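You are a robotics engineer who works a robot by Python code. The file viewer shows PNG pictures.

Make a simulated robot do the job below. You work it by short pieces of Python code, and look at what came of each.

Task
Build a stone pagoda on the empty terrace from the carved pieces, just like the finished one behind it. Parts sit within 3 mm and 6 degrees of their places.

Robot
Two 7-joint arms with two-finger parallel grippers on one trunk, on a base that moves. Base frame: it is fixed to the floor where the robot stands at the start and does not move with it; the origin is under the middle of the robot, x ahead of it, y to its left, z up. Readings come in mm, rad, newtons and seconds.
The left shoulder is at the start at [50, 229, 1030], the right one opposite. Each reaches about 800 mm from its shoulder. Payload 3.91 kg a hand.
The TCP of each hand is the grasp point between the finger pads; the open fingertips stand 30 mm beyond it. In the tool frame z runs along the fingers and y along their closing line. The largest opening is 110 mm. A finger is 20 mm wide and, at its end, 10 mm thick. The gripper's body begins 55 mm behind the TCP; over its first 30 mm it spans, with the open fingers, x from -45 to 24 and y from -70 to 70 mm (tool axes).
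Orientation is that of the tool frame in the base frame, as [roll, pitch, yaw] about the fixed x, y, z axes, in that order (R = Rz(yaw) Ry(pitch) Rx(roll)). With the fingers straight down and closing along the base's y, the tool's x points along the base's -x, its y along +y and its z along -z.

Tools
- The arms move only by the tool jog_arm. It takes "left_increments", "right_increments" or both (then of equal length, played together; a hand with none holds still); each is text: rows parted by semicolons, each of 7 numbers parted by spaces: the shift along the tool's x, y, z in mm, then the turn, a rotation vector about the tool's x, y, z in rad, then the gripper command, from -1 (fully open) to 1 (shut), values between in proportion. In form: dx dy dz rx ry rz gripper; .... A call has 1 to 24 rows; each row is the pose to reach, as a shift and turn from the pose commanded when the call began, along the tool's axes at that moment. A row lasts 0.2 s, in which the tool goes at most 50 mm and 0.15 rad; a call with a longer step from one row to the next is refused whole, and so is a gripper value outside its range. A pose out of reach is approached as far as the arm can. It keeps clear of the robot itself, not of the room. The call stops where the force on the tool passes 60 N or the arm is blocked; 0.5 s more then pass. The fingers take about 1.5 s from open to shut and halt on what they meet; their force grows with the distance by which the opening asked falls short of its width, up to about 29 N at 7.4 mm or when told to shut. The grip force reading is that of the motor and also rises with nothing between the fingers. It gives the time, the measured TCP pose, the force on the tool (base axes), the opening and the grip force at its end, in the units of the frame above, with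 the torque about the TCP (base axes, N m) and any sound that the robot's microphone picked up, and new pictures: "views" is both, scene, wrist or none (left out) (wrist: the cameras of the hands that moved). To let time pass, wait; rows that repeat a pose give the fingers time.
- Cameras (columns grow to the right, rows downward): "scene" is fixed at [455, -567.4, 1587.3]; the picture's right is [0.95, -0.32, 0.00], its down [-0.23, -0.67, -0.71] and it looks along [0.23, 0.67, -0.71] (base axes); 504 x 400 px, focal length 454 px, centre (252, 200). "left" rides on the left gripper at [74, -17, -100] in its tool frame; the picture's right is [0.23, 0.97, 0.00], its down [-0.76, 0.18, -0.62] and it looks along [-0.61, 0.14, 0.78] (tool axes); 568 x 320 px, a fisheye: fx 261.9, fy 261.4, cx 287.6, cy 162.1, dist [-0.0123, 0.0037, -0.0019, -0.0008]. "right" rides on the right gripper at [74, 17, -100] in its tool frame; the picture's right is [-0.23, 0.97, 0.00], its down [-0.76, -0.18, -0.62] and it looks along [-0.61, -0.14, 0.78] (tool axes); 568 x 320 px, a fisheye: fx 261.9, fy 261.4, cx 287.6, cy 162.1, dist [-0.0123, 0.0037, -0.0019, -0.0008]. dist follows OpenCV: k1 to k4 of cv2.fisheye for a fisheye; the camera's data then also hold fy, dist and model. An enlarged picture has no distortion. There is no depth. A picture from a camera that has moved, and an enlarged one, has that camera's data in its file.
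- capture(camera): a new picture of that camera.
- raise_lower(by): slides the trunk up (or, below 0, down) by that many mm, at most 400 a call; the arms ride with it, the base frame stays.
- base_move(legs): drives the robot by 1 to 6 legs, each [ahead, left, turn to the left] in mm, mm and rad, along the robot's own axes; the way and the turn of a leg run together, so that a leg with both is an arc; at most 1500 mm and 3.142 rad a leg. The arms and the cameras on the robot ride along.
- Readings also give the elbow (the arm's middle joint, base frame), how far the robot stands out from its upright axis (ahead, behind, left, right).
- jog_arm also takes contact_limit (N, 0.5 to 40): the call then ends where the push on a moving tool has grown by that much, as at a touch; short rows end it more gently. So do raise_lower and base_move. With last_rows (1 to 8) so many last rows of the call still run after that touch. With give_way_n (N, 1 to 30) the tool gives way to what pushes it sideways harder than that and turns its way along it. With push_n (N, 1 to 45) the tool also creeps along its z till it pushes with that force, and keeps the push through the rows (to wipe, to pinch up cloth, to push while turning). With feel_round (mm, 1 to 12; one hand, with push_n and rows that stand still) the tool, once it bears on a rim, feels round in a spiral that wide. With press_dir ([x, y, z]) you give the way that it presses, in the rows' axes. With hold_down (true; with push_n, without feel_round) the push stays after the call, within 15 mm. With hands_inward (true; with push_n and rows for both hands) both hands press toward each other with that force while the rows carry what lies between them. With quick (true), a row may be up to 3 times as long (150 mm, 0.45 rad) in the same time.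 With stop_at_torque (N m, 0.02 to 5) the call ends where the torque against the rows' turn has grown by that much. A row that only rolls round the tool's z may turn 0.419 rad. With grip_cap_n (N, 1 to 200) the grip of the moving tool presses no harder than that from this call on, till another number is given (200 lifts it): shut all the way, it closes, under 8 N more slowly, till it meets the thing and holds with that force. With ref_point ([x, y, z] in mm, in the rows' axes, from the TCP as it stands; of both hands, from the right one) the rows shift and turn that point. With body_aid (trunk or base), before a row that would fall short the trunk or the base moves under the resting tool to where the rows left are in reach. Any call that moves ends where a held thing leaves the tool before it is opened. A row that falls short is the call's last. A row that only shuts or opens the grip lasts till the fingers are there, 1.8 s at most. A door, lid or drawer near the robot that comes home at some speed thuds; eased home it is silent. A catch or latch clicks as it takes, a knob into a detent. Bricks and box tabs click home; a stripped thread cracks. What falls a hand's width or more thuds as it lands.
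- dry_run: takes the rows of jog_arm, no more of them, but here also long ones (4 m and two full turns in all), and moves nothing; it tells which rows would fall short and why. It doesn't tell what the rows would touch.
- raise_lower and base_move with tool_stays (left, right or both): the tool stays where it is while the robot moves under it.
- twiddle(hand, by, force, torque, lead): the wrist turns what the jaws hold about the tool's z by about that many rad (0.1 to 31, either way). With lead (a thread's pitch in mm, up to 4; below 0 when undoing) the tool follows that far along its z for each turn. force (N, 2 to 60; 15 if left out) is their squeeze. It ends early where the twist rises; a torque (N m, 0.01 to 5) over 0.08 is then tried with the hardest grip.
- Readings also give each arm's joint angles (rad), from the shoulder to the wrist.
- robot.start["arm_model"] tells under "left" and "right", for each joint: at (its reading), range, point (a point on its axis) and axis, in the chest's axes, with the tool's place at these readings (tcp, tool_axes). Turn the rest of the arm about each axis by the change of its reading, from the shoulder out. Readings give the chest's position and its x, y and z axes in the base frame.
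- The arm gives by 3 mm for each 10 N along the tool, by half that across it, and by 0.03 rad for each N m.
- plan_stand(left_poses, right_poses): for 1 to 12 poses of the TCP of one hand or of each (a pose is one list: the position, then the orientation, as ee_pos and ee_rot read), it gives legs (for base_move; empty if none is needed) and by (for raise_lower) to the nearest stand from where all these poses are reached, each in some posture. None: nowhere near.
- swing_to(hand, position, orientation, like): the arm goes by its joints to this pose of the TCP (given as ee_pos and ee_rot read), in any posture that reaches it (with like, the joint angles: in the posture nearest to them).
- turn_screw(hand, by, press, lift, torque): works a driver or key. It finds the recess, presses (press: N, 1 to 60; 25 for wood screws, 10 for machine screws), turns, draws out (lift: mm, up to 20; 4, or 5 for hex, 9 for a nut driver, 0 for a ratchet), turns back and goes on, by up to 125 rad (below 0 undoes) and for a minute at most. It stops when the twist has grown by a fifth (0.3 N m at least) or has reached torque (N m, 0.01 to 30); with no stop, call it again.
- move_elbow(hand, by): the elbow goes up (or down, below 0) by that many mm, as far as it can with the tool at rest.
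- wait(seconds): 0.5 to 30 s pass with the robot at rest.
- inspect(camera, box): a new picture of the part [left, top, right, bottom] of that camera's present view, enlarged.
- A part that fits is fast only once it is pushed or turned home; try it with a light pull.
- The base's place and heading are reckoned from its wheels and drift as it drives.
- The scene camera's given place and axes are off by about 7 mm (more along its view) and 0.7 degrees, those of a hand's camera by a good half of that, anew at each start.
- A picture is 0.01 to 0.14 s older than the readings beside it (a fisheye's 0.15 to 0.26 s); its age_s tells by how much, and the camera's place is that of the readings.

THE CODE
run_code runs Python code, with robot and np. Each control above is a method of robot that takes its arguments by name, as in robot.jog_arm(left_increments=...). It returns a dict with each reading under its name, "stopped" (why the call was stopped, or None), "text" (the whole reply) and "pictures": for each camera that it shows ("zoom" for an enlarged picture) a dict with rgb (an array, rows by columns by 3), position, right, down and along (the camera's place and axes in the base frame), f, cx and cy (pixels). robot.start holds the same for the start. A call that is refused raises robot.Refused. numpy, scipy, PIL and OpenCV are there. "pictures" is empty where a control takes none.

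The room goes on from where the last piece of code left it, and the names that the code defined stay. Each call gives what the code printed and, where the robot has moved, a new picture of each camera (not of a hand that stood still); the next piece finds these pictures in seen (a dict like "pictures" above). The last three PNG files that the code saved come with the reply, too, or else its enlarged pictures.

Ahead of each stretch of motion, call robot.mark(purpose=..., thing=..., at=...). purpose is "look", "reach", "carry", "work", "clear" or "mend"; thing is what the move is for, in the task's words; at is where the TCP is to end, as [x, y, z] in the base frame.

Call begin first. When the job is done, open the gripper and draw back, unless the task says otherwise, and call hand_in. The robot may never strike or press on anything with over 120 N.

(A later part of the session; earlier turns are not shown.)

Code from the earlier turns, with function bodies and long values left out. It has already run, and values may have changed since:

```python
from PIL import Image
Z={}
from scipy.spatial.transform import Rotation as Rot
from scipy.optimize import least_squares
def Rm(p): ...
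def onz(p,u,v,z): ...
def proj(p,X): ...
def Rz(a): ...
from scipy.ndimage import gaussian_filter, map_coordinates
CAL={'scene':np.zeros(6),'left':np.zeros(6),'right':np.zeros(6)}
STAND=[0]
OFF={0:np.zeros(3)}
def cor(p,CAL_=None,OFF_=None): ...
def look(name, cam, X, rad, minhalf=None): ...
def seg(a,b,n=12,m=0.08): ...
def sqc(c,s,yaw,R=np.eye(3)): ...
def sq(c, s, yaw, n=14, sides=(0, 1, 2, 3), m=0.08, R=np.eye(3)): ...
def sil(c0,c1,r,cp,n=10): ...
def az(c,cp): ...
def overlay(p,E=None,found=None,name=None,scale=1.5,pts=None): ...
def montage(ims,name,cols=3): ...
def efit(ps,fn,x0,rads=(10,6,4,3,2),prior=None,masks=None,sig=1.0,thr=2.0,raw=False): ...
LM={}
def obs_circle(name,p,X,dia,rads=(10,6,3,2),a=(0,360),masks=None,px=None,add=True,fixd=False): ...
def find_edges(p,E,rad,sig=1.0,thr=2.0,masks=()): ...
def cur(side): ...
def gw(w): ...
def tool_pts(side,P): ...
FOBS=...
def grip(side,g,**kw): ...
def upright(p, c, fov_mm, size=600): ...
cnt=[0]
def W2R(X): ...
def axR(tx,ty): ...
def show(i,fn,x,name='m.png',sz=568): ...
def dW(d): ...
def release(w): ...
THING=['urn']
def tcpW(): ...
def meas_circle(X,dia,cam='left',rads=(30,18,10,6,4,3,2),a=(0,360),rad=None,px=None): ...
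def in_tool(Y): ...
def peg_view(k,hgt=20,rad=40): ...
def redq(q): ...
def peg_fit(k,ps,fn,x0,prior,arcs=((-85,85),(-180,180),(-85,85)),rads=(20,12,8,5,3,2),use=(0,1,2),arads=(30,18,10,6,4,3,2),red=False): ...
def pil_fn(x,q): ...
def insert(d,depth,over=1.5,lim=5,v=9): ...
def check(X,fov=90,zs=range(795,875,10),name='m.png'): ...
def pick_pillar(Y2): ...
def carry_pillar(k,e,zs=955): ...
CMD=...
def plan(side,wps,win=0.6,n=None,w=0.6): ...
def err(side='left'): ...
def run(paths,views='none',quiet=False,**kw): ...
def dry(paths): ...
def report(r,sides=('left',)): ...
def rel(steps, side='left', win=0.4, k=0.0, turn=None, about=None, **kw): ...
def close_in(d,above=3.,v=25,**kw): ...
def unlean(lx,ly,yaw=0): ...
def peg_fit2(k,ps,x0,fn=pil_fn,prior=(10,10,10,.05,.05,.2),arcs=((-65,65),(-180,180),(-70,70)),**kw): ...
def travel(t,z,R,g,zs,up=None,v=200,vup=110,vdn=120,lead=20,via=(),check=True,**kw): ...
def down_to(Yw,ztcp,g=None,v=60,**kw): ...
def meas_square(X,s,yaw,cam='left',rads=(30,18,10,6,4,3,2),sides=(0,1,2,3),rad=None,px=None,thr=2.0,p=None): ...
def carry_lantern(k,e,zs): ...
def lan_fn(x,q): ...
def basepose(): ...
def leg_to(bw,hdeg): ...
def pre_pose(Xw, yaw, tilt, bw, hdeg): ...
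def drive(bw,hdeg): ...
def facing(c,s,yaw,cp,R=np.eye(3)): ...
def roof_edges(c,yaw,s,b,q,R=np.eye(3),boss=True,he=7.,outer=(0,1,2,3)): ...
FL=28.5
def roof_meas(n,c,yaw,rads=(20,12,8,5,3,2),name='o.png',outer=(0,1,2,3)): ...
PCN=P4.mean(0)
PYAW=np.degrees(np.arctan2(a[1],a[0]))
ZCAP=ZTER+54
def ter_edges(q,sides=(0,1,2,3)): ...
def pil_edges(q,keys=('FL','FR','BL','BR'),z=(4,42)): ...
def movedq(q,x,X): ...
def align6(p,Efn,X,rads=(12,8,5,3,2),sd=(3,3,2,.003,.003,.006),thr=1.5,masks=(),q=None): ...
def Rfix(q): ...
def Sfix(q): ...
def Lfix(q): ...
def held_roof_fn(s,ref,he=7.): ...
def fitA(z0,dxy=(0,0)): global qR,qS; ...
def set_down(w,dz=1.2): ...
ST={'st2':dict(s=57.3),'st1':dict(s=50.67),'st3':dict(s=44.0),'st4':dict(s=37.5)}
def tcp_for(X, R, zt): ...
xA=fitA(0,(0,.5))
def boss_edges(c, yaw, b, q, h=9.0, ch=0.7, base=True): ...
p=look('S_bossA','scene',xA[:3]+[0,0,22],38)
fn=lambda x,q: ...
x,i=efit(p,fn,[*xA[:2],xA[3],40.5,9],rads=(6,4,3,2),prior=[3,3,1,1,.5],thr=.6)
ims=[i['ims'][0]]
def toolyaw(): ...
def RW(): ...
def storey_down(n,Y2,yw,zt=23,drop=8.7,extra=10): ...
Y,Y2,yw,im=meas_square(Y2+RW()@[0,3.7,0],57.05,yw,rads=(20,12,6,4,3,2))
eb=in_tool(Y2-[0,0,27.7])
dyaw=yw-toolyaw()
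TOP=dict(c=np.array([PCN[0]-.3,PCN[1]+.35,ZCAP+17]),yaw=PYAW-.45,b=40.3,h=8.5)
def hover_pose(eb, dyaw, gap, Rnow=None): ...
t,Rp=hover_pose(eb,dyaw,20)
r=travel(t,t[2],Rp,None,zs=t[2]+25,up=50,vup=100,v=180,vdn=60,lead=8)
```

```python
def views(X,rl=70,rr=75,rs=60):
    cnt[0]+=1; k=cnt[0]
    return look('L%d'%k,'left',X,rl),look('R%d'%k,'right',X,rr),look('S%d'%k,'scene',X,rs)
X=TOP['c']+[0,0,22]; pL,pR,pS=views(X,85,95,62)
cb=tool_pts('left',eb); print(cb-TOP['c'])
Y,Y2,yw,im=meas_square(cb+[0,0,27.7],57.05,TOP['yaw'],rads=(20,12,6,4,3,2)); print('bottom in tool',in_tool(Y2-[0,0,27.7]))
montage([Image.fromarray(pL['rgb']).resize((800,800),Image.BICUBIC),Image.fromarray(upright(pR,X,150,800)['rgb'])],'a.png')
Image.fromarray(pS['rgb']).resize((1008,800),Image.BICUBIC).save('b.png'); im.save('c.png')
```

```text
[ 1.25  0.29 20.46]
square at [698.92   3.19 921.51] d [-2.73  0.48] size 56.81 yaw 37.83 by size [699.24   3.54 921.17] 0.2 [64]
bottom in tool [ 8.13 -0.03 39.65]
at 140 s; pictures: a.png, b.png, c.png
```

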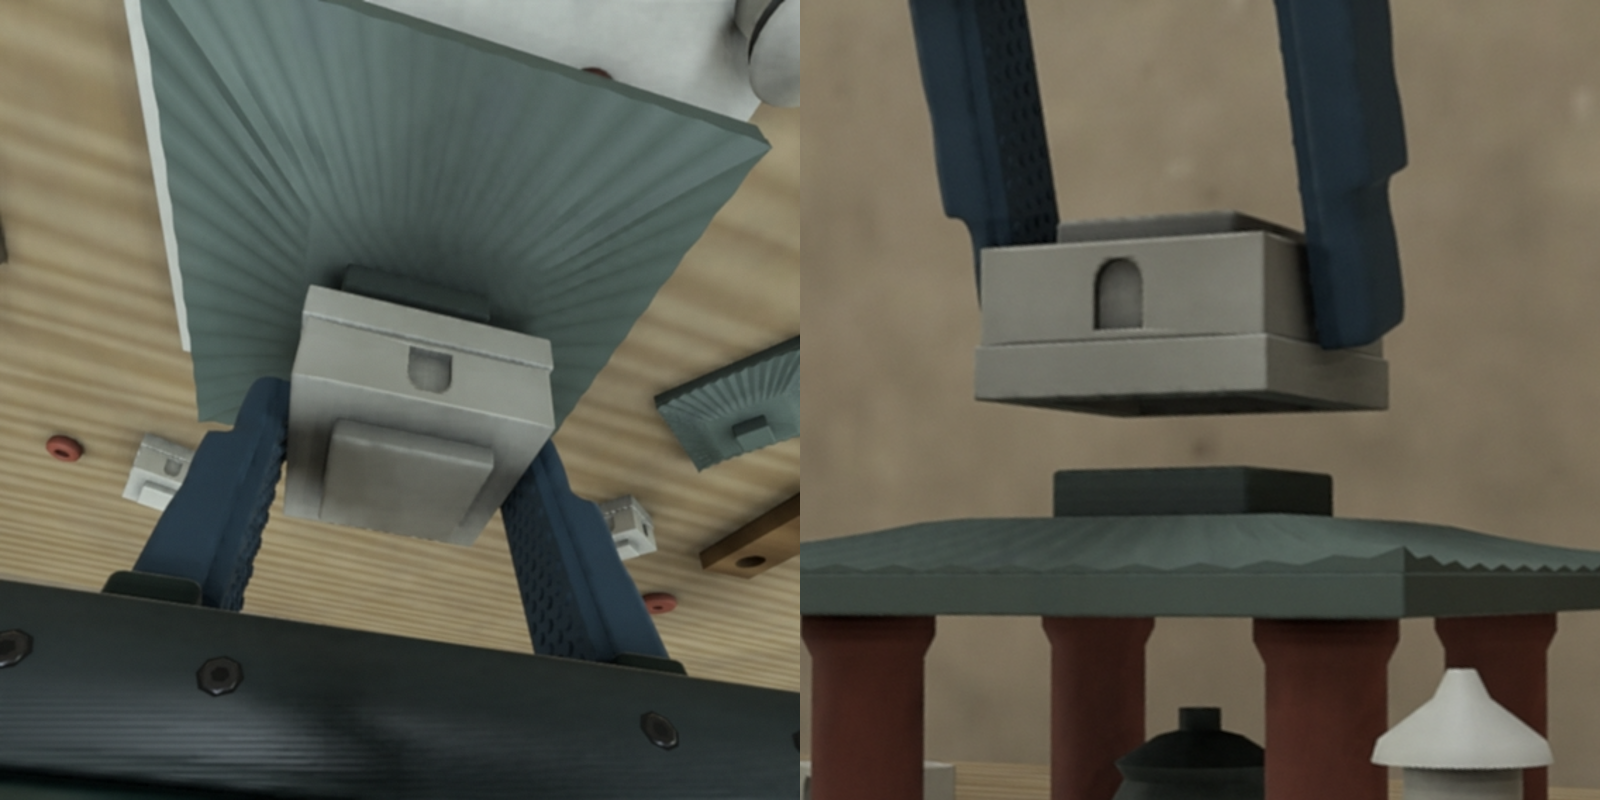

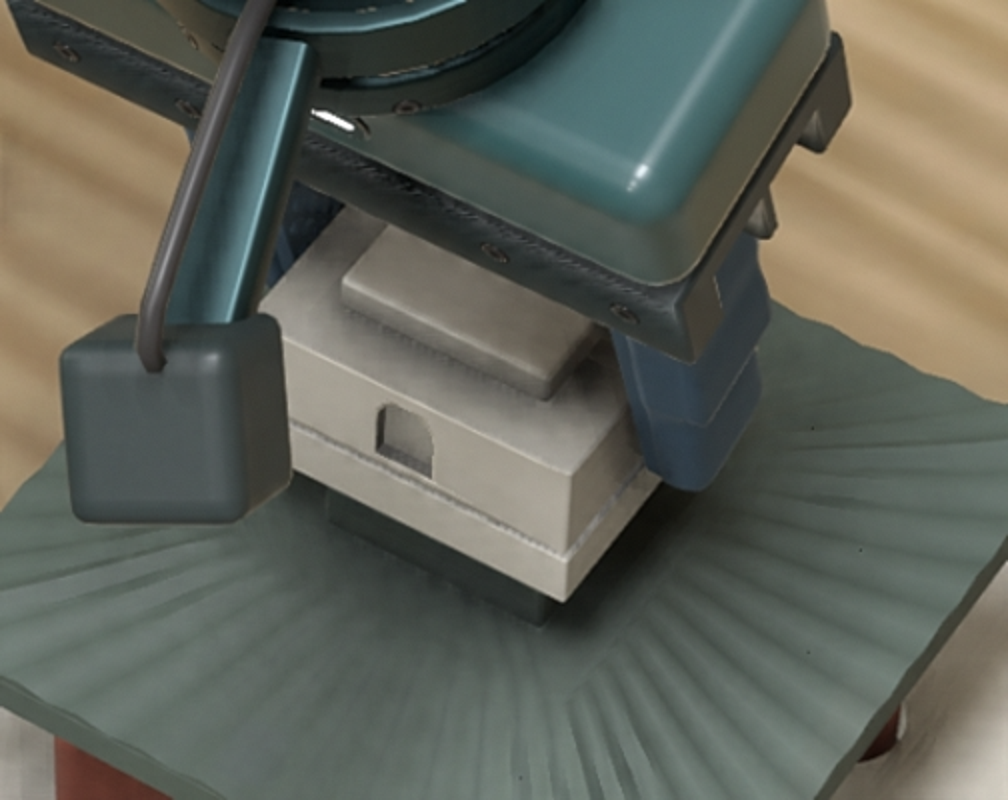

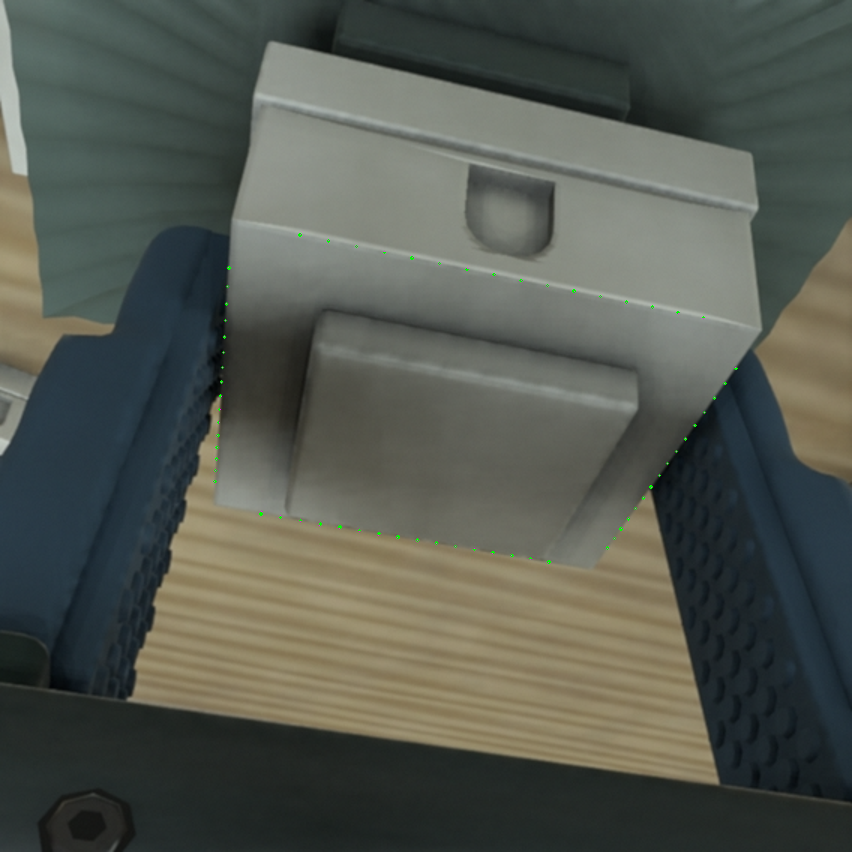

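```python
prev=None
for k,p in Z.items():
    if p['cam']=='left' and 'tool' in p:
        R=Rot.from_euler('xyz',p['tool'][1]).as_matrix(); dd=np.array(p['position'])-(p['tool'][0]+R@[74,-17,-100]); Rc=R.T@Rm(p)
        key=(tuple(p['position']),tuple(p['tool'][0]))
        if key!=prev: print(k,p['tool'][0],'cam-reading',dd,np.round(Rc[:,2],4).tolist(),p['age_s'])
        prev=key
```

```text
L_roofE [ 502.5  215.7 1083.4] cam-reading [ 0.61 -0.9   0.39] [-0.6064, 0.1435, 0.7822] 0.199
L_urn [272.1 509.2 890. ] cam-reading [0.57 0.07 1.18] [-0.6079, 0.1435, 0.7809] 0.206
L_urn2 [270.  507.5 825.8] cam-reading [0.68 0.88 0.49] [-0.6071, 0.1399, 0.7822] 0.205
L_urn3 [270.3 507.4 826. ] cam-reading [0.72 0.99 0.47] [-0.6067, 0.1402, 0.7824] 0.204
L1_pil2 [477.1 371.8 936.7] cam-reading [ 0.98 -0.5   0.08] [-0.6059, 0.1417, 0.7827] 0.228
L7_hFL [704.    0.  866.8] cam-reading [-0.72 -0.9   1.78] [-0.607, 0.1427, 0.7817] 0.199
L12 [702.2  -0.8 850.8] cam-reading [-0.12  1.8   1.48] [-0.6059, 0.1424, 0.7827] 0.198
L13 [702.8  -0.2 837.1] cam-reading [2.38 0.5  0.78] [-0.6077, 0.143, 0.7812] 0.196
M14 [667.3 375.5 897.5] cam-reading [ 2.01  1.11 -0.67] [-0.6081, 0.142, 0.7811] 0.226
M19 [672.  375.8 855.1] cam-reading [ 1.11  0.61 -0.47] [-0.6074, 0.1418, 0.7816] 0.225
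M20 [672.1 375.8 855.1] cam-reading [ 1.11  0.61 -0.47] [-0.6075, 0.1417, 0.7815] 0.225
L21 [708.4  64.2 884. ] cam-reading [-0.07 -0.49  0.21] [-0.6075, 0.1412, 0.7817] 0.222
L22 [711.6  60.2 875.1] cam-reading [2.06 0.43 0.37] [-0.6078, 0.1431, 0.7811] 0.221
L23 [711.2  61.9 861.3] cam-reading [ 0.83 -0.29  2.51] [-0.6067, 0.1428, 0.7821] 0.219
M24 [580.3 313.5 896.5] cam-reading [ 0.81 -1.11  0.22] [-0.6067, 0.1414, 0.7824] 0.216
M25 [577.5 308.7 855.6] cam-reading [1.61 0.29 0.52] [-0.6048, 0.1423, 0.7836] 0.215
L26 [763.7  -8.5 884.8] cam-reading [ 1.98  0.21 -0.12] [-0.6069, 0.1416, 0.7821] 0.211
L27 [761.4 -10.  873. ] cam-reading [ 0.65 -1.43  1.76] [-0.6056, 0.1407, 0.7832] 0.21
L28 [763.   -9.3 862.7] cam-reading [ 0.45 -0.03  1.16] [-0.6078, 0.1406, 0.7816] 0.205
M29 [531.8 279.7 896.2] cam-reading [1.74 0.27 1.01] [-0.6085, 0.141, 0.7809] 0.205
M30 [533.1 281.4 855.8] cam-reading [-0.26 -0.73 -0.79] [-0.6079, 0.1418, 0.7812] 0.204
L31 [695.3 -59.2 883.6] cam-reading [ 1.18 -0.55 -0.16] [-0.6076, 0.1443, 0.7811] 0.2
L32 [696.2 -62.4 877.3] cam-reading [ 1.31 -0.92 -0.63] [-0.6052, 0.1455, 0.7826] 0.2
L33 [694.3 -62.1 863.4] cam-reading [ 1.61  1.08 -0.03] [-0.6052, 0.1443, 0.7828] 0.221
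M34 [440.7 217.4 892.4] cam-reading [ 1.11 -1.12 -0.33] [-0.6068, 0.1434, 0.7818] 0.228
M36 [439.4 217.3 852.7] cam-reading [2.61 0.48 0.97] [-0.6072, 0.1435, 0.7814] 0.227
L37 [638.1   3.9 880.1] cam-reading [ 2.41  1.58 -0.83] [-0.6062, 0.1451, 0.7818] 0.224
L38 [640.7   7.2 874.1] cam-reading [ 1.71  0.28 -0.13] [-0.6059, 0.1446, 0.7822] 0.223
L39 [641.8   7.9 861.7] cam-reading [1.71 0.58 0.87] [-0.6079, 0.1435, 0.7809] 0.215
M40 [623.9 342.7 881.9] cam-reading [0.83 0.44 0.49] [-0.6058, 0.1388, 0.7834] 0.201
M41 [624.  343.9 841. ] cam-reading [0.33 0.74 0.29] [-0.6062, 0.1383, 0.7831] 0.201
L42 [ 687.8 -111.9  867.2] cam-reading [ 0.83 -0.86  1.69] [-0.6074, 0.1402, 0.7819] 0.213
L43 [ 687.1 -111.9  858.6] cam-reading [ 1.38 -1.05  0.58] [-0.6078, 0.1396, 0.7816] 0.212
L44 [ 687.9 -112.5  850.4] cam-reading [ 0.63 -0.36 -1.11] [-0.6068, 0.1408, 0.7823] 0.224
M45 [488.3 247.8 878.2] cam-reading [-1.44 -1.13  1.16] [-0.6057, 0.1411, 0.7831] 0.207
M46 [483.1 248.2 839.6] cam-reading [ 1.36 -0.13  1.86] [-0.6052, 0.1413, 0.7834] 0.206
M47 [485.4 249.9 839.3] cam-reading [ 0.56 -0.73  0.76] [-0.6075, 0.1424, 0.7815] 0.205
L48 [590.8  13.3 863.6] cam-reading [1.36 0.07 0.36] [-0.6062, 0.1415, 0.7826] 0.202
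L49 [590.8  14.2 848.7] cam-reading [ 1.4  -0.45 -0.62] [-0.6076, 0.1409, 0.7817] 0.2
L_roofA [912.3 245.  879.5] cam-reading [ 2.47  0.24 -0.39] [-0.6053, 0.1441, 0.7828] 0.209
M50 [915.5 240.2 826.7] cam-reading [ 1.95 -0.01  0.45] [-0.6062, 0.1426, 0.7825] 0.204
M51 [915.3 240.5 826.8] cam-reading [ 2.03 -0.18  0.41] [-0.6062, 0.143, 0.7823] 0.203
L_A1 [703.5   1.3 921.7] cam-reading [1.89 0.93 0.62] [-0.6074, 0.1431, 0.7814] 0.223
M59 [896.4 418.7 868.6] cam-reading [-1.04  0.92  2.21] [-0.6088, 0.1445, 0.78] 0.2
M61 [895.1 432.5 820.2] cam-reading [ 3.01  0.74 -0.06] [-0.6048, 0.1445, 0.7831] 0.215
M62 [895.4 432.5 820.4] cam-reading [ 2.79  0.69 -0.05] [-0.6055, 0.1425, 0.7829] 0.214
L63 [697.9  -2.9 933.6] cam-reading [-0.27 -0.9  -0.59] [-0.6071, 0.1432, 0.7816] 0.227
at 140 s; pictures: none, as the robot has not moved
```

```python
seen_={}
for k,p in Z.items():
    if p['cam']=='left' and 'tool' in p:
        R=Rot.from_euler('xyz',p['tool'][1]).as_matrix(); seen_[tuple(p['position'])]=(R.T@(np.array(p['position'])-p['tool'][0]),R.T@Rm(p))
tm=np.mean([v[0] for v in seen_.values()],0); Rn=Rot.from_matrix([v[1] for v in seen_.values()]).mean().as_matrix(); print(tm,np.std([v[0] for v in seen_.values()],0),np.round(Rn.T,4))
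Rc0=Rn@Rot.from_rotvec(CAL['left'][3:]).as_matrix(); tc0=tm+Rn@CAL['left'][:3]   # camera in tool frame
def fres(x):
    Rc=Rc0@Rot.from_rotvec(x[3:6]).as_matrix(); r=[]
    for p,s,sx,u,v in FOBS:
        d=Rc@np.array([(u/1.5-p['cx'])/p['f'],(v/1.5-p['cy'])/p['f'],1]); d/=np.linalg.norm(d); w=np.array([sx*x[6],s*(p['w']/2+x[7]),FL])-x[:3]; r+=list((w-d*(w@d))/.12)
    return np.r_[r,x[3:6]/.0015,(x[6]-10)/.5,(x[7]-.6)/.7]
s=least_squares(fres,np.r_[tc0,0,0,0,10,.6]); print('was',tc0,'now',s.x[:3],np.degrees(s.x[3:6]),s.x[6:],'sd',np.sqrt(np.diag(np.linalg.inv(s.jac.T@s.jac)))[:3],np.round(s.fun[:21]*.12,2))
TC=s.x[:3].copy(); RC=Rc0@Rot.from_rotvec(s.x[3:6]).as_matrix()
def toolpose(q):
    R=Rm(q)@RC.T; return q['position']-R@TC,R
def in_tool_q(q,Y): p,R=toolpose(q); return R.T@(np.array(Y)-p)
# test on earlier pictures of gripped things (y should be 0, the roof's flat top at the fingertips)
p=Z['M20']; x,i=obs_circle('-',p,[667,377,848],23.9,rads=(30,18,10,6,4,3,2),add=False); q=cor(p); Y=np.array([x[0],x[1],848]); print('pillar',in_tool_q(q,q['position']+(Y-q['position'])*23.9/x[2]))
for k in['M50','M51']:
    p=Z[k]; x,i=efit(p,lambda x,q: roof_edges(x[:3],x[3],136,40.3,q),[912,244,781,28.8],rads=(20,12,8,5,3,2),prior=[8,8,5,2],thr=1); print('roof',in_tool_q(cor(p),x[:3]+[0,0,17]))
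for k,X0,yw in [('M59',[893.8,441,808.7],78.6),('M61',[895.6,444,806.8],78.6),('M62',[894.3,442.5,808],78.3),('M64',[699,3.2,921.5],37.8)]:
    Y,Y2,yw,im=meas_square(np.array(X0),57.05,yw,rads=(8,5,3,2),p=Z[k]); print(k,in_tool_q(cor(Z[k]),Y2-[0,0,8.7]))
```

```text
[  73.07  -17.67 -100.4 ] [0.97 0.77 0.83] [[ 0.23  0.97 -0.  ]
 [-0.76  0.18 -0.62]
 [-0.61  0.14  0.78]]
was [ 74.76 -18.39 -97.83] now [ 74.46 -17.98 -97.57] [ 0.01 -0.01 -0.04] [9.55 0.48] sd [0.35 0.24 0.52] [ 0.    0.01 -0.   -0.06 -0.05 -0.01 -0.   -0.01 -0.01 -0.09 -0.02 -0.06 -0.03  0.01 -0.02  0.14  0.03  0.08  0.04  0.03  0.03]
pillar [1.12 0.03 5.91]
roof [ 0.57  1.19 28.59]
roof [-0.22  0.23 28.62]
square at [893.81 441.22 808.7 ] d [0.01 0.22] size 56.18 yaw 78.66 by size [893.91 443.1  806.7 ] 0.3 [64]
M59 [ 4.04  0.45 75.39]
square at [895.63 444.1  806.8 ] d [0.03 0.1 ] size 58.05 yaw 78.61 by size [895.53 442.19 808.19] 0.18 [61]
M61 [ 0.21 -1.55 20.98]
square at [894.32 442.85 808.  ] d [0.02 0.35] size 57.27 yaw 78.26 by size [894.31 442.43 808.3 ] 0.3 [59]
M62 [ 0.31  0.05 21.11]
square at [698.93   3.19 921.5 ] d [-0.07 -0.01] size 56.81 yaw 37.83 by size [699.24   3.54 921.17] 0.2 [64]
M64 [-0.16  0.1  21.32]
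at 140 s; pictures: none, as the robot has not moved
```

```python
def vsil(c,s,yaw,cp,z0,z1,R=np.eye(3),ref=None,n=8):
    C=sqc(c,s,yaw,R); C0=sqc(*(ref or (c,s,yaw))); c0=C0.mean(0); ax=R[:,2]; o=np.argsort([((az(cp,k)-az(cp,c0)+180)%360) for k in C0])
    return np.vstack([seg(C[k]+ax*z0,C[k]+ax*z1,n,0) for k in(o[0],o[-1])])
def roof_static(c,yaw,s,b,q,h=8.5,boss=True,far=True):
    c=np.array(c,float); cp=q['position']; f=facing(c,s,yaw,cp); nf=[k for k in range(4) if k not in f]; cb=c+[0,0,17]; fb=facing(cb,b,yaw,cp); E=[]
    if f: E.append(sq(c,s,yaw,24,f,m=.04))
    if q['cam']=='right':
        E.append(vsil(c,s,yaw,cp,1.2,8))
        if boss: E+=[vsil(cb,b,yaw,cp,h-4.5,h-1.5,n=10),sq(cb+[0,0,h-.15],b-1,yaw,10,fb,m=.12)]
    else:
        if far and nf: E.append(sq(c+[0,0,7],s,yaw,14,nf,m=.2))
        if boss and fb: E.append(sq(cb,b,yaw,10,fb,m=.1))
    return np.vstack(E)
def held_st_fn(s,ref):
    ref=np.array(ref,float)
    def fn(x,q):   # x: bottom centre, yaw, lean, plinth size, height
        c=x[:3]; R=axR(x[4],x[5]); ax=R[:,2]; cp=q['position']; sp=x[6]; H=x[7]; f=facing(ref[:3],s+2,ref[3],cp); nf=[k for k in range(4) if k not in f]
        if q['cam']=='right':
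            E=[vsil(c,sp,x[3],cp,1.2,7.5,R,(ref[:3],s,ref[3]),10),sq(c,sp,x[3],14,f,R=R),sq(c+ax*H,s,x[3],12,[1],R=R)]
            if cp[2]<ref[2]-10: E.append(sq(c,sp,x[3],10,nf,R=R))
            return np.vstack(E)
        if q['cam']=='left': return np.vstack([sq(c+ax*H,s,x[3],14,R=R,m=.12),sq(c,sp,x[3],16,f,R=R)])
        return np.vstack([sq(c,sp,x[3],16,f,R=R),sq(c+ax*H,s,x[3],12,f,R=R)])
    return fn
ROOF=dict(c=np.array([PCN[0]-.3,PCN[1]+.33,ZCAP+.2]),yaw=PYAW-.5,s=136,b=40.3)
TOP['c']=ROOF['c']+[0,0,17]; TOP['yaw']=ROOF['yaw']
def fit_storey(n,pL,pR,pS,x0,rads=(14,8,5,3,2),sdl=(3,3,3,.003,.003,.006),dims=(.4,.4),arads=(12,8,5,3,2),lean=.02):
    st=lambda q: roof_static(ROOF['c'],ROOF['yaw'],ROOF['s'],ROOF['b'],q)
    qR=align6(pR,st,TOP['c'],rads=arads,thr=1); qL=align6(pL,st,TOP['c']+[0,0,40],sd=sdl,rads=arads,thr=1); qS=cor(pS); qS['E0']=st(qS)
    if x0 is None: p,R=toolpose(qL); x0=[*(p+R@EB[0]),np.degrees(np.arctan2(-R[0,1],R[1,1]))+EB[1],0,0,ST[n]['s']+2,27.7]
    fn=held_st_fn(ST[n]['s'],x0)
    x,i=efit([qL,qR,qS],fn,x0,rads=rads,prior=[8,8,8,2,lean,lean,*dims],raw=True,thr=1.5)
    d=x[:3]-TOP['c']; dy=(x[3]-TOP['yaw']+45)%90-45
    print('piece-seat',d,'yaw %.2f'%dy,'lean',np.degrees(x[4:6]),x[6:],i['med'],i['n']); show(i,fn,x,sz=660)
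    for q in(qL,qR,qS):
        y,ii=efit([q],fn,x,rads=(4,3,2),prior=[3,3,3 if q is qR else .001,1,1e-4,1e-4,1e-3,1e-3],raw=True,thr=1.5); print('  ',q['cam'],y[:3]-TOP['c'],'%.2f'%((y[3]-TOP['yaw']+45)%90-45),ii['med'])
    return d,dy,x
EB=[in_tool_q(cor(Z['M64']),Y2-[0,0,27.7]),-0.1]; print(EB)
d,dy,x=fit_storey('st2',pL,pR,pS,None)
```

```text
[array([ 6.06,  0.03, 39.28]), -0.1]
  align6 right [1.53 2.79 0.39] [-0.04  0.06 -2.17] med 0.14 94 / 104
  align6 left [-0.02  2.09  2.83] [ 0.02 -0.95 -0.04] med 0.32 64 / 76
piece-seat [ 0.21  4.82 20.65] yaw 0.51 lean [-0.62 -1.56] [59.01 28.95] 0.37 [72, 67, 9]
   left [ 0.25  4.91 20.65] 0.84 0.25
   right [ 0.21  4.84 20.64] 0.36 0.29
   scene [ 0.32  6.52 20.65] -0.70 0.17
at 140 s; pictures: m.png
```

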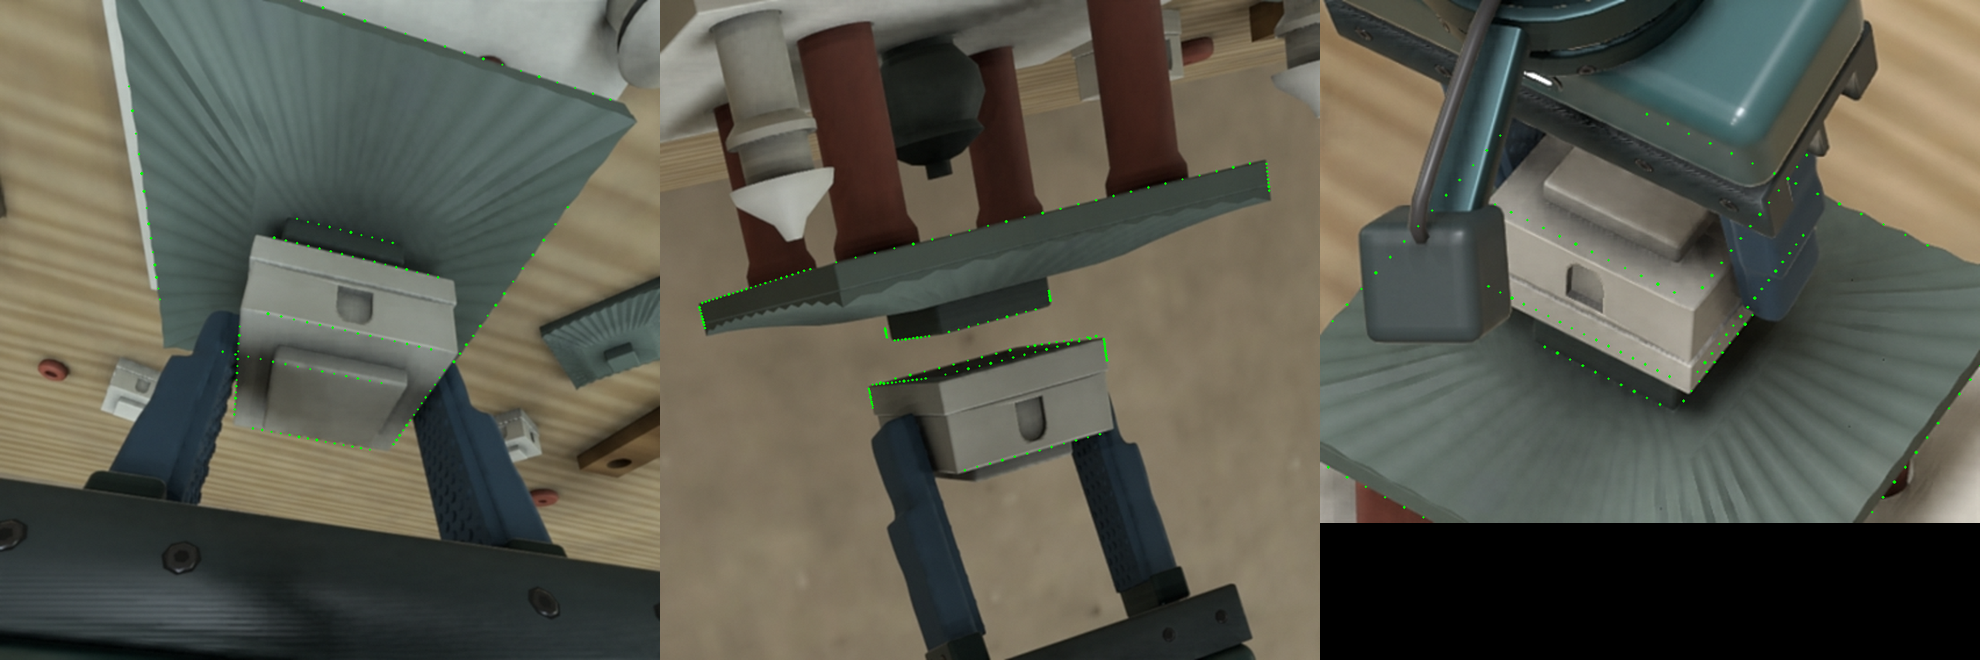

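```python
def gn(res,x,x00,sd,c,spx=1.2,it=6):
    sd=np.array(sd,float); x=np.array(x,float)
    for _ in range(it):
        r=res(x); h=np.minimum(sd*1e-2,1e-2); J=np.stack([(res(x+np.eye(len(x))[k]*h[k])-r)/h[k] for k in range(len(x))],1)*sd
        w=1/(1+(r/c)**2)/spx**2; A=J.T@(J*w[:,None])+np.eye(len(x)); x=x+sd*np.linalg.solve(A,-(J.T@(w*r))-(x-x00)/sd)
    return x,res(x),sd*np.sqrt(np.diag(np.linalg.inv(A)))
def prep(q):
    if '_g1' not in q: q['_g1']=[gaussian_filter(q['rgb'][:,:,j].astype(float),1.0) for j in range(3)]
    return q
def efit(ps,fn,x0,rads=(10,6,4,3,2),prior=None,masks=None,sig=1.0,thr=2.0,raw=False,start=None):
    if isinstance(ps,dict): ps=[ps]
    qs=[prep(p if raw else cor(p)) for p in ps]; x00=np.array(x0,float); x=x00.copy() if start is None else np.array(start,float)
    for rad in rads:
        F=[find_edges(q,fn(x,q),rad,sig,thr,(masks or {}).get(k,())) for k,q in enumerate(qs)]
        res=lambda x: np.concatenate([(((proj(q,fn(x,q)[:,:3])-f)*n).sum(1))[ok] for q,(f,n,ok) in zip(qs,F)])
        x,r,sd=gn(res,x,x00,prior,max(.7,rad/3))
    info=dict(n=[int(f[2].sum()) for f in F],med=round(float(np.median(np.abs(r))),2),F=F,qs=qs,sd=sd)
    info['ims']=[overlay(q,fn(x,q),f[0][f[2]]) for q,f in zip(qs,F)]
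    return x,info
def align6(p,Efn,X,rads=(12,8,5,3,2),sd=(3,3,2,.002,.002,.004),thr=1.5,masks=(),q=None,start=None):
    q=prep(q or cor(p)); x=np.zeros(6) if start is None else np.array(start,float); E=Efn(q); X=np.array(X,float)
    for rad in rads:
        f,n,ok=find_edges(movedq(q,x,X),E,rad,1.0,thr,masks)
        x,r,s_=gn(lambda x:((proj(movedq(q,x,X),E[:,:3])-f)*n).sum(1)[ok],x,np.zeros(6),sd,max(.7,rad/3))
    q=movedq(q,x,X); q['E0']=E; q['x6']=x; q['X6']=X; print('  align6',p['cam'],x[:3],np.degrees(x[3:]),'med %.2f'%np.median(abs(r)),int(ok.sum()),'/',len(ok)); return q
def Rfix(q):
    cp=q['position']; E=[ter_edges(q,(1,2)),pil_edges(q,('FL','FR'),(4,42)),pil_edges(q,('BL',),(28,42))]
    for k in('lanL','lanR'): E.append(sil(LM['h'+k]+[0,0,2],LM['h'+k]+[0,0,17],8,cp,6))
    E.append(sq([*ROOFA['c']],136,ROOFA['yaw'],20,(1,2),m=.04))
    return np.vstack(E)
ROOFA=dict(ROOF)
def right_base():
    cnt[0]+=1; p=look('R%d'%cnt[0],'right',PCN+[0,0,50],125); return align6(p,Rfix,PCN+[0,0,50])
qB=right_base()
qR=prep(movedq(cor(pR),qB['x6'],qB['X6'])); qS=prep(cor(pS))
# measure the resting roof: centre, yaw, size, boss size, boss top height, from right + two scene pictures
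S1=prep(cor(Z['S_bossA'])); S2=prep(cor([p for k,p in Z.items() if k[0]=='S' and k[1:].isdigit()][-2]))
def fn(x,q):
    c=x[:3]; cp=q['position']; cb=c+[0,0,x[7]]
    if q['cam']=='right': return np.vstack([sq(c,x[4],x[3],24,(1,2),m=.04),vsil(c,x[4],x[3],cp,1.2,8,n=14),vsil(cb,x[5],x[3],cp,2,6.5,n=14),sq(c+[0,0,x[6]-.15],x[5]-1,x[3],12,(1,2),m=.12)])
    if q is S1: return boss_edges(cb,x[3],x[5],q,x[6]-x[7])
    return np.vstack([sq(c,x[4],x[3],30,(1,2),m=.04),sq(c+[0,0,x[8]],x[4],x[3],20,(0,3),m=.2)])
x,i=efit([qR,S1,S2],fn,[*ROOF['c'],ROOF['yaw'],136,40.3,25.7,17,7],rads=(5,3,2,2),prior=[1,1,1,.5,.5,.5,1,1,1],raw=True,thr=.8)
print(x[:3]-[PCN[0],PCN[1],ZCAP],x[3]-PYAW,x[4:],i['sd'],i['med'],i['n']); show(i,fn,x,sz=660)
```

```text
align6 right [ 0.39 -1.32  0.49] [-0.    0.07 -0.1 ] med 0.18 170 / 172
[-0.67 -0.5   0.22] -0.6090693210362446 [135.04  40.24  25.73  17.84   8.67] [0.05 0.08 0.06 0.1  0.13 0.07 0.1  0.16 0.25] 0.28 [114, 84, 100]
at 140 s; pictures: m.png
```

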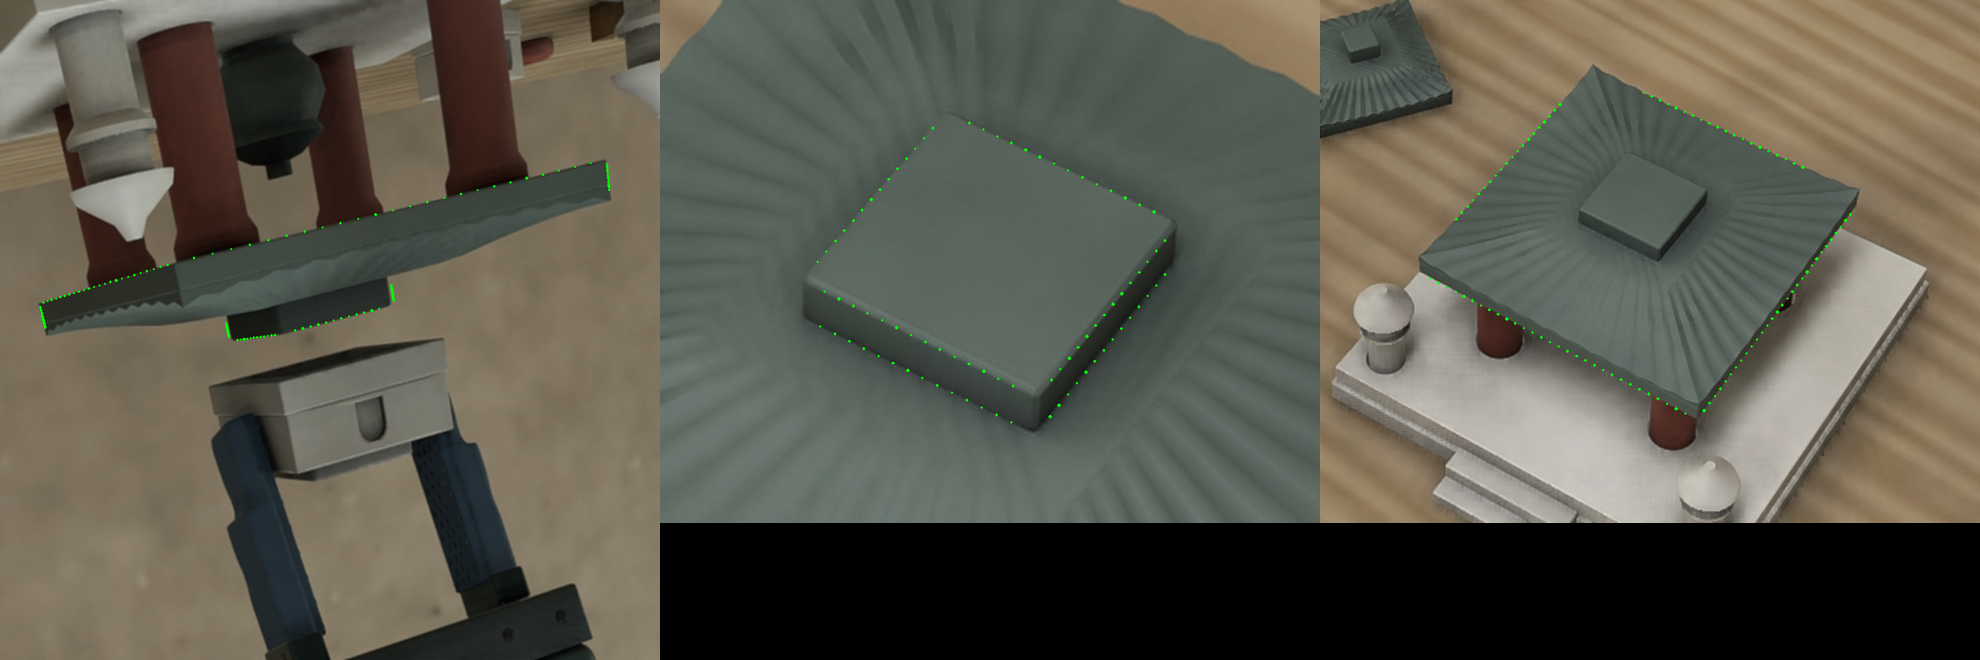

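```python
def vsil(c,s,yaw,cp,z0,z1,R=np.eye(3),ref=None,n=8,ch=.7):
    def octo(c,s,yaw,R):
        h=s/2; L=np.array([[sx*(h-a),sy*(h-b),0] for sx in(1,-1) for sy in(1,-1) for a,b in((ch,0),(0,ch))]); return np.array(c)+L@(R@Rz(yaw)).T
    C=octo(c,s,yaw,R); C0=octo(*(ref or (c,s,yaw)),np.eye(3)); c0=C0.mean(0); ax=R[:,2]; o=np.argsort([((az(cp,k)-az(cp,c0)+180)%360) for k in C0])
    return np.vstack([seg(C[k]+ax*z0,C[k]+ax*z1,n,0) for k in(o[0],o[-1])])
def fn(x,q):
    c=x[:3]; cp=q['position']; cb=c+[0,0,x[7]]
    if q['cam']=='right': return np.vstack([sq(c,x[4],x[3],24,(1,2),m=.04),vsil(c,x[4],x[3],cp,1.2,5,n=14,ch=x[9]),vsil(cb,x[5],x[3],cp,2,6.5,n=14,ch=x[10]),sq(c+[0,0,x[6]-.1],x[5]-1.4,x[3],12,(1,2),m=.12)])
    if q is S1: return boss_edges(cb,x[3],x[5],q,x[6]-x[7])
    return np.vstack([sq(c,x[4],x[3],30,(1,2),m=.04),sq(c+[0,0,x[8]],x[4],x[3],20,(0,3),m=.2)])
x,i=efit([qR,S1,S2],fn,[*ROOF['c'],ROOF['yaw'],136,40.3,25.7,17,7,.5,.8],rads=(5,3,2,2),prior=[1,1,1,.5,.1,.5,1,1,1,.6,.6],raw=True,thr=.8)
print(x[:3]-[PCN[0],PCN[1],ZCAP],x[3]-PYAW,x[4:],i['sd'],i['med'],i['n'])
pz=look('R_z','right',TOP['c']+[0,0,10],45); qz=movedq(cor(pz),qB['x6'],qB['X6'])
ov=overlay(qz,fn(x,qR),scale=1.6).rotate(180); ov.save('a.png')
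```

```text
[-0.63 -0.43  0.23] -0.4955505386726742 [135.88  40.25  25.63  17.74   8.     0.98   1.77] [0.05 0.08 0.06 0.11 0.09 0.07 0.1  0.16 0.24 0.2  0.21] 0.28 [128, 84, 100]
at 140 s; pictures: a.png
```

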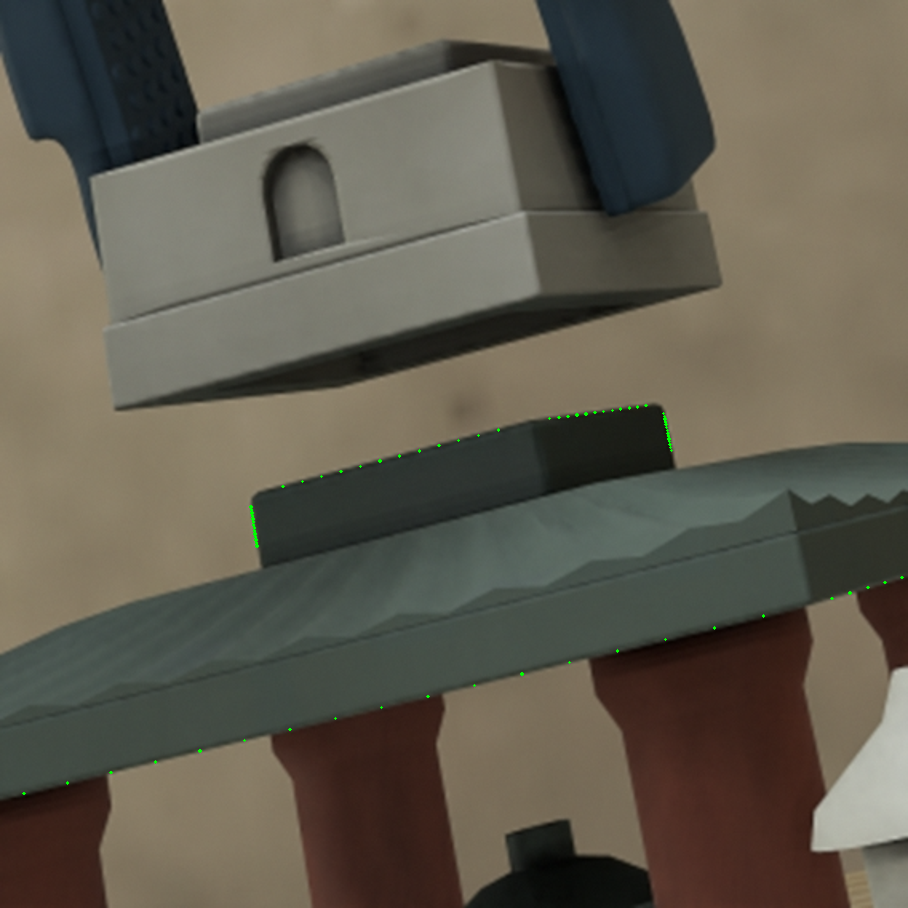

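```python
HF=17.6; HB=25.65; HE=7.6
def roof_static(c,yaw,s,b,q,boss=True,far=True):
    c=np.array(c,float); cp=q['position']; f=facing(c,s,yaw,cp); nf=[k for k in range(4) if k not in f]; cb=c+[0,0,HF]; fb=facing(cb,b,yaw,cp); E=[]
    if f: E.append(sq(c,s,yaw,24,f,m=.04))
    if q['cam']=='right':
        E.append(vsil(c,s,yaw,cp,1.2,7.5,ch=.4))
        if boss and cp[2]>c[2]-0.2*np.linalg.norm(cp[:2]-c[:2]): E+=[vsil(cb,b,yaw,cp,3.5,6.5,n=10,ch=1.2),sq(c+[0,0,HB-.1],b-1.4,yaw,10,fb,m=.12)]
    else:
        if far and nf: E.append(sq(c+[0,0,HE],s,yaw,14,[k for k in nf if not(k==3 and q['cam']=='left')],m=.2))
    return np.vstack(E)
ROOF=dict(c=np.array([PCN[0]-.6,PCN[1]-.3,ZCAP+.22]),yaw=PYAW-.5,s=135.7,b=40.); ROOFA=dict(ROOF)
TOP=dict(c=ROOF['c']+[0,0,HF],yaw=ROOF['yaw'])
def held_st_fn(s,ref):
    ref=np.array(ref,float)
    def fn(x,q):
        c=x[:3]; R=axR(x[4],x[5]); ax=R[:,2]; cp=q['position']; sp=x[6]; H=x[7]; f=facing(ref[:3],s+2,ref[3],cp); nf=[k for k in range(4) if k not in f]
        if q['cam']=='right':
            E=[vsil(c,sp,x[3],cp,1.2,7.5,R,(ref[:3],s,ref[3]),12,ch=.4),sq(c,sp,x[3],14,f,R=R),sq(c+ax*H,s,x[3],12,[1],R=R)]
            if cp[2]<ref[2]-10: E.append(sq(c,sp,x[3],8,nf,R=R))
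            return np.vstack(E)
        if q['cam']=='left': return np.vstack([sq(c+ax*H,s,x[3],14,R=R,m=.12),sq(c,sp,x[3],16,f,R=R)])
        return np.vstack([sq(c,sp,x[3],16,f,R=R),sq(c+ax*H,s,x[3],12,f,R=R)])
    return fn
def aligned(pL,pR,pS,st,X,arads=(12,8,5,3,2),thr=1):
    qB=right_base(); qR=align6(pR,st,X,rads=(5,3,2),sd=(.6,.6,.5,2e-4,2e-4,2e-4),thr=thr,q=movedq(cor(pR),qB['x6'],qB['X6']))
    qL=align6(pL,st,X+[0,0,40],sd=(2.5,2.5,2,.002,.002,.005),rads=arads,thr=thr); qS=cor(pS); qS['E0']=st(qS); return qL,qR,qS
def fit_storey(n,pL,pR,pS,x0=None,rads=(12,8,5,3,2),dims=(.3,.4),arads=(12,8,5,3,2),lean=.012):
    st=lambda q: roof_static(ROOF['c'],ROOF['yaw'],ROOF['s'],ROOF['b'],q)
    qL,qR,qS=aligned(pL,pR,pS,st,TOP['c'],arads)
    p,R=toolpose(qL); xe=np.array([*(p+R@EB[0]),np.degrees(np.arctan2(-R[0,1],R[1,1]))+EB[1],0,0,ST[n]['s']+2,27.5]); print('by hand camera alone',xe[:3]-TOP['c'],'%.2f'%((xe[3]-TOP['yaw']+45)%90-45))
    xe[3]=TOP['yaw']+(xe[3]-TOP['yaw']+45)%90-45
    x0=xe if x0 is None else x0; fn=held_st_fn(ST[n]['s'],x0)
    x,i=efit([qL,qR,qS],fn,x0,rads=rads,prior=[8,8,8,2,lean,lean,*dims],raw=True,thr=1.5)
    d=x[:3]-TOP['c']; dy=(x[3]-TOP['yaw']+45)%90-45
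    print('piece-seat',d,'yaw %.2f'%dy,'lean',np.degrees(x[4:6]),x[6:],i['med'],i['n']); show(i,fn,x,sz=660)
    for q in(qL,qR,qS):
        y,ii=efit([q],fn,x,rads=(6,4,3,2),prior=[3,3,3 if q is qR else .001,1,1e-4,1e-4,1e-3,1e-3],raw=True,thr=1.5); print('  ',q['cam'],y[:3]-TOP['c'],'%.2f'%((y[3]-TOP['yaw']+45)%90-45),ii['med'],ii['n'])
    return d,dy,x
d,dy,x=fit_storey('st2',pL,pR,pS)
```

```text
align6 right [ 0.38 -1.35  0.49] [-0.    0.07 -0.1 ] med 0.18 170 / 172
  align6 right [-0.2  -0.09 -0.02] [-0. -0. -0.] med 0.25 104 / 104
  align6 left [0.72 1.23 2.67] [ 0.   -0.    0.04] med 0.14 44 / 52
by hand camera alone [-0.13  3.01 21.96] 0.24
piece-seat [ 0.3   3.77 21.02] yaw 0.50 lean [ 0.2  -0.27] [58.99 28.07] 0.28 [72, 80, 11]
   left [ 0.35  3.72 21.02] 0.32 0.25 [72]
   right [ 0.72  4.78 21.08] 0.37 0.16 [80]
   scene [-0.61  1.19 21.02] 0.41 0.23 [41]
at 140 s; pictures: m.png
```

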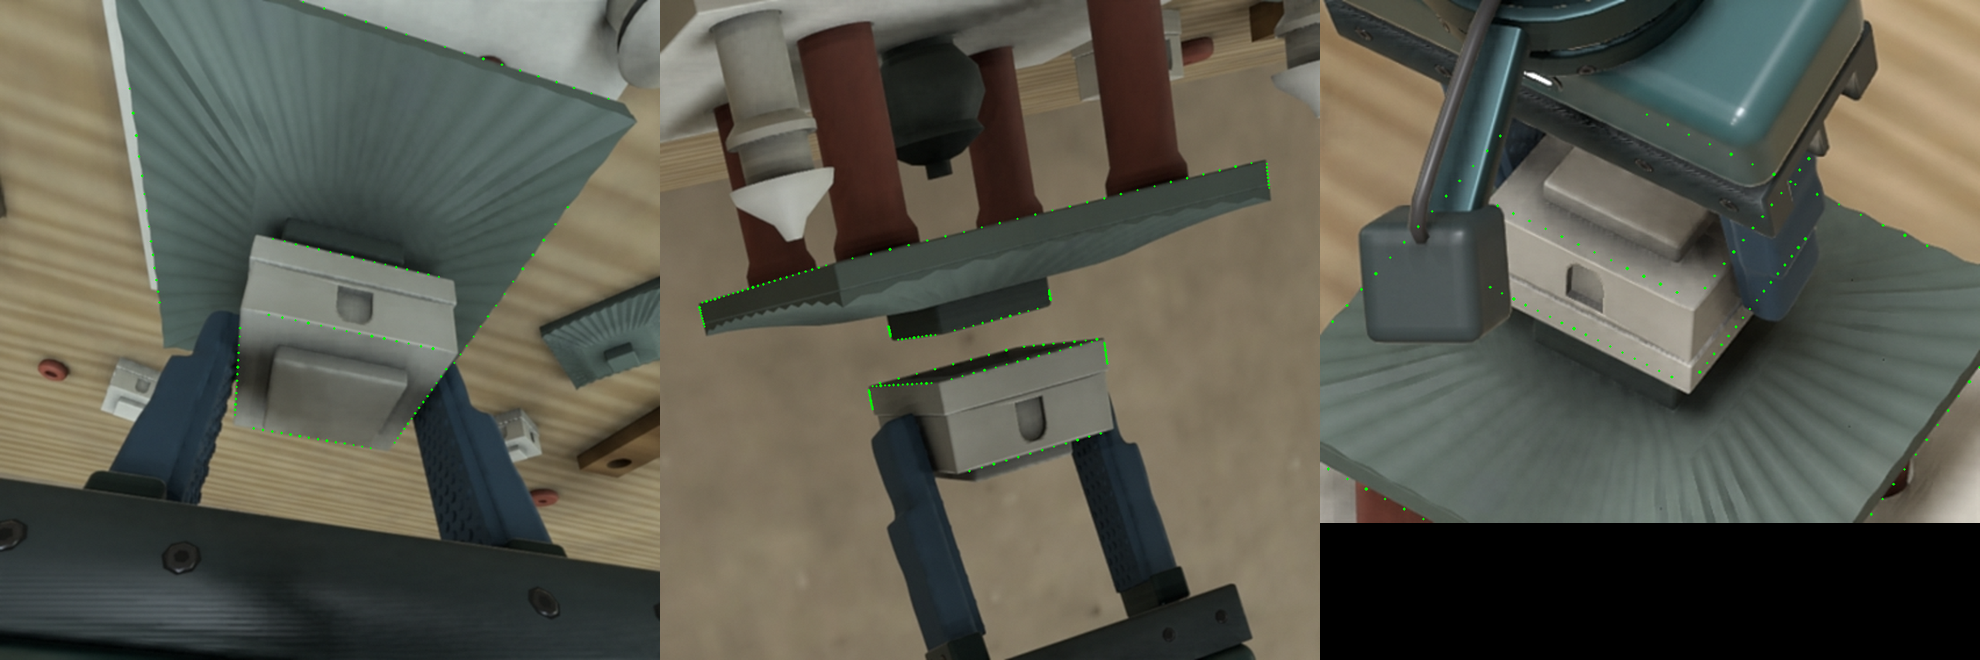

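```python
qS=cor(pS); zt=TOP['c'][2]; Rp_=Rz(TOP['yaw'])
def loc(P): return Rp_.T@(P-TOP['c'])
print('scene storey corner',loc(onz(qS,565/2,603/2,zt+21.02)),'boss corner',loc(onz(qS,543/2,626/2,zt)),'storey top corner',loc(onz(qS,570/2,474/2,zt+21.02+27.5)))
st=lambda q: roof_static(ROOF['c'],ROOF['yaw'],ROOF['s'],ROOF['b'],q)
qL=align6(pL,st,TOP['c']+[0,0,40],sd=(2.5,2.5,2,.002,.002,.005),thr=1)
for nm,q in [('aligned',movedq(cor(Z['M64']),qL['x6'],qL['X6'])),('plain',cor(Z['M64']))]:
    print(nm,'cam',loc(q['position']),'storey',loc(onz(q,268/1.5,41/1.5,zt+21.02)),loc(onz(q,752/1.5,154/1.5,zt+21.02)),'boss foot',loc(onz(q,629/1.5,63/1.5,zt)),'boss top',loc(onz(q,334/1.5,47/1.5,zt+8)),loc(onz(q,629/1.5,111/1.5,zt+8)))
E=np.vstack([st(qL),sq(TOP['c'],40,TOP['yaw'],12),sq(TOP['c']+[0,0,8],40,TOP['yaw'],12),sq(PCN,191.8,PYAW,40,(2,))])
overlay(qL,E,name='a.png',scale=2)
```

```text
scene storey corner [-29.03 -28.45  21.02] boss corner [-19.21 -19.82   0.  ] storey top corner [-27.97 -27.1   48.52]
  align6 left [0.72 1.23 2.67] [ 0.   -0.    0.04] med 0.14 44 / 52
aligned cam [-107.58  -16.59  128.81] storey [-26.83 -27.06  21.02] [-26.83  32.21  21.02] boss foot [-20.75  19.16   0.  ] boss top [-18.45 -19.98   8.  ] [-19.25  19.53   8.  ]
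plain cam [-108.92  -17.05  126.15] storey [-30.17 -27.32  21.02] [-30.13  30.49  21.02] boss foot [-23.86  17.9    0.  ] boss top [-21.76 -20.42   8.  ] [-22.51  18.21   8.  ]
at 140 s; pictures: a.png
```

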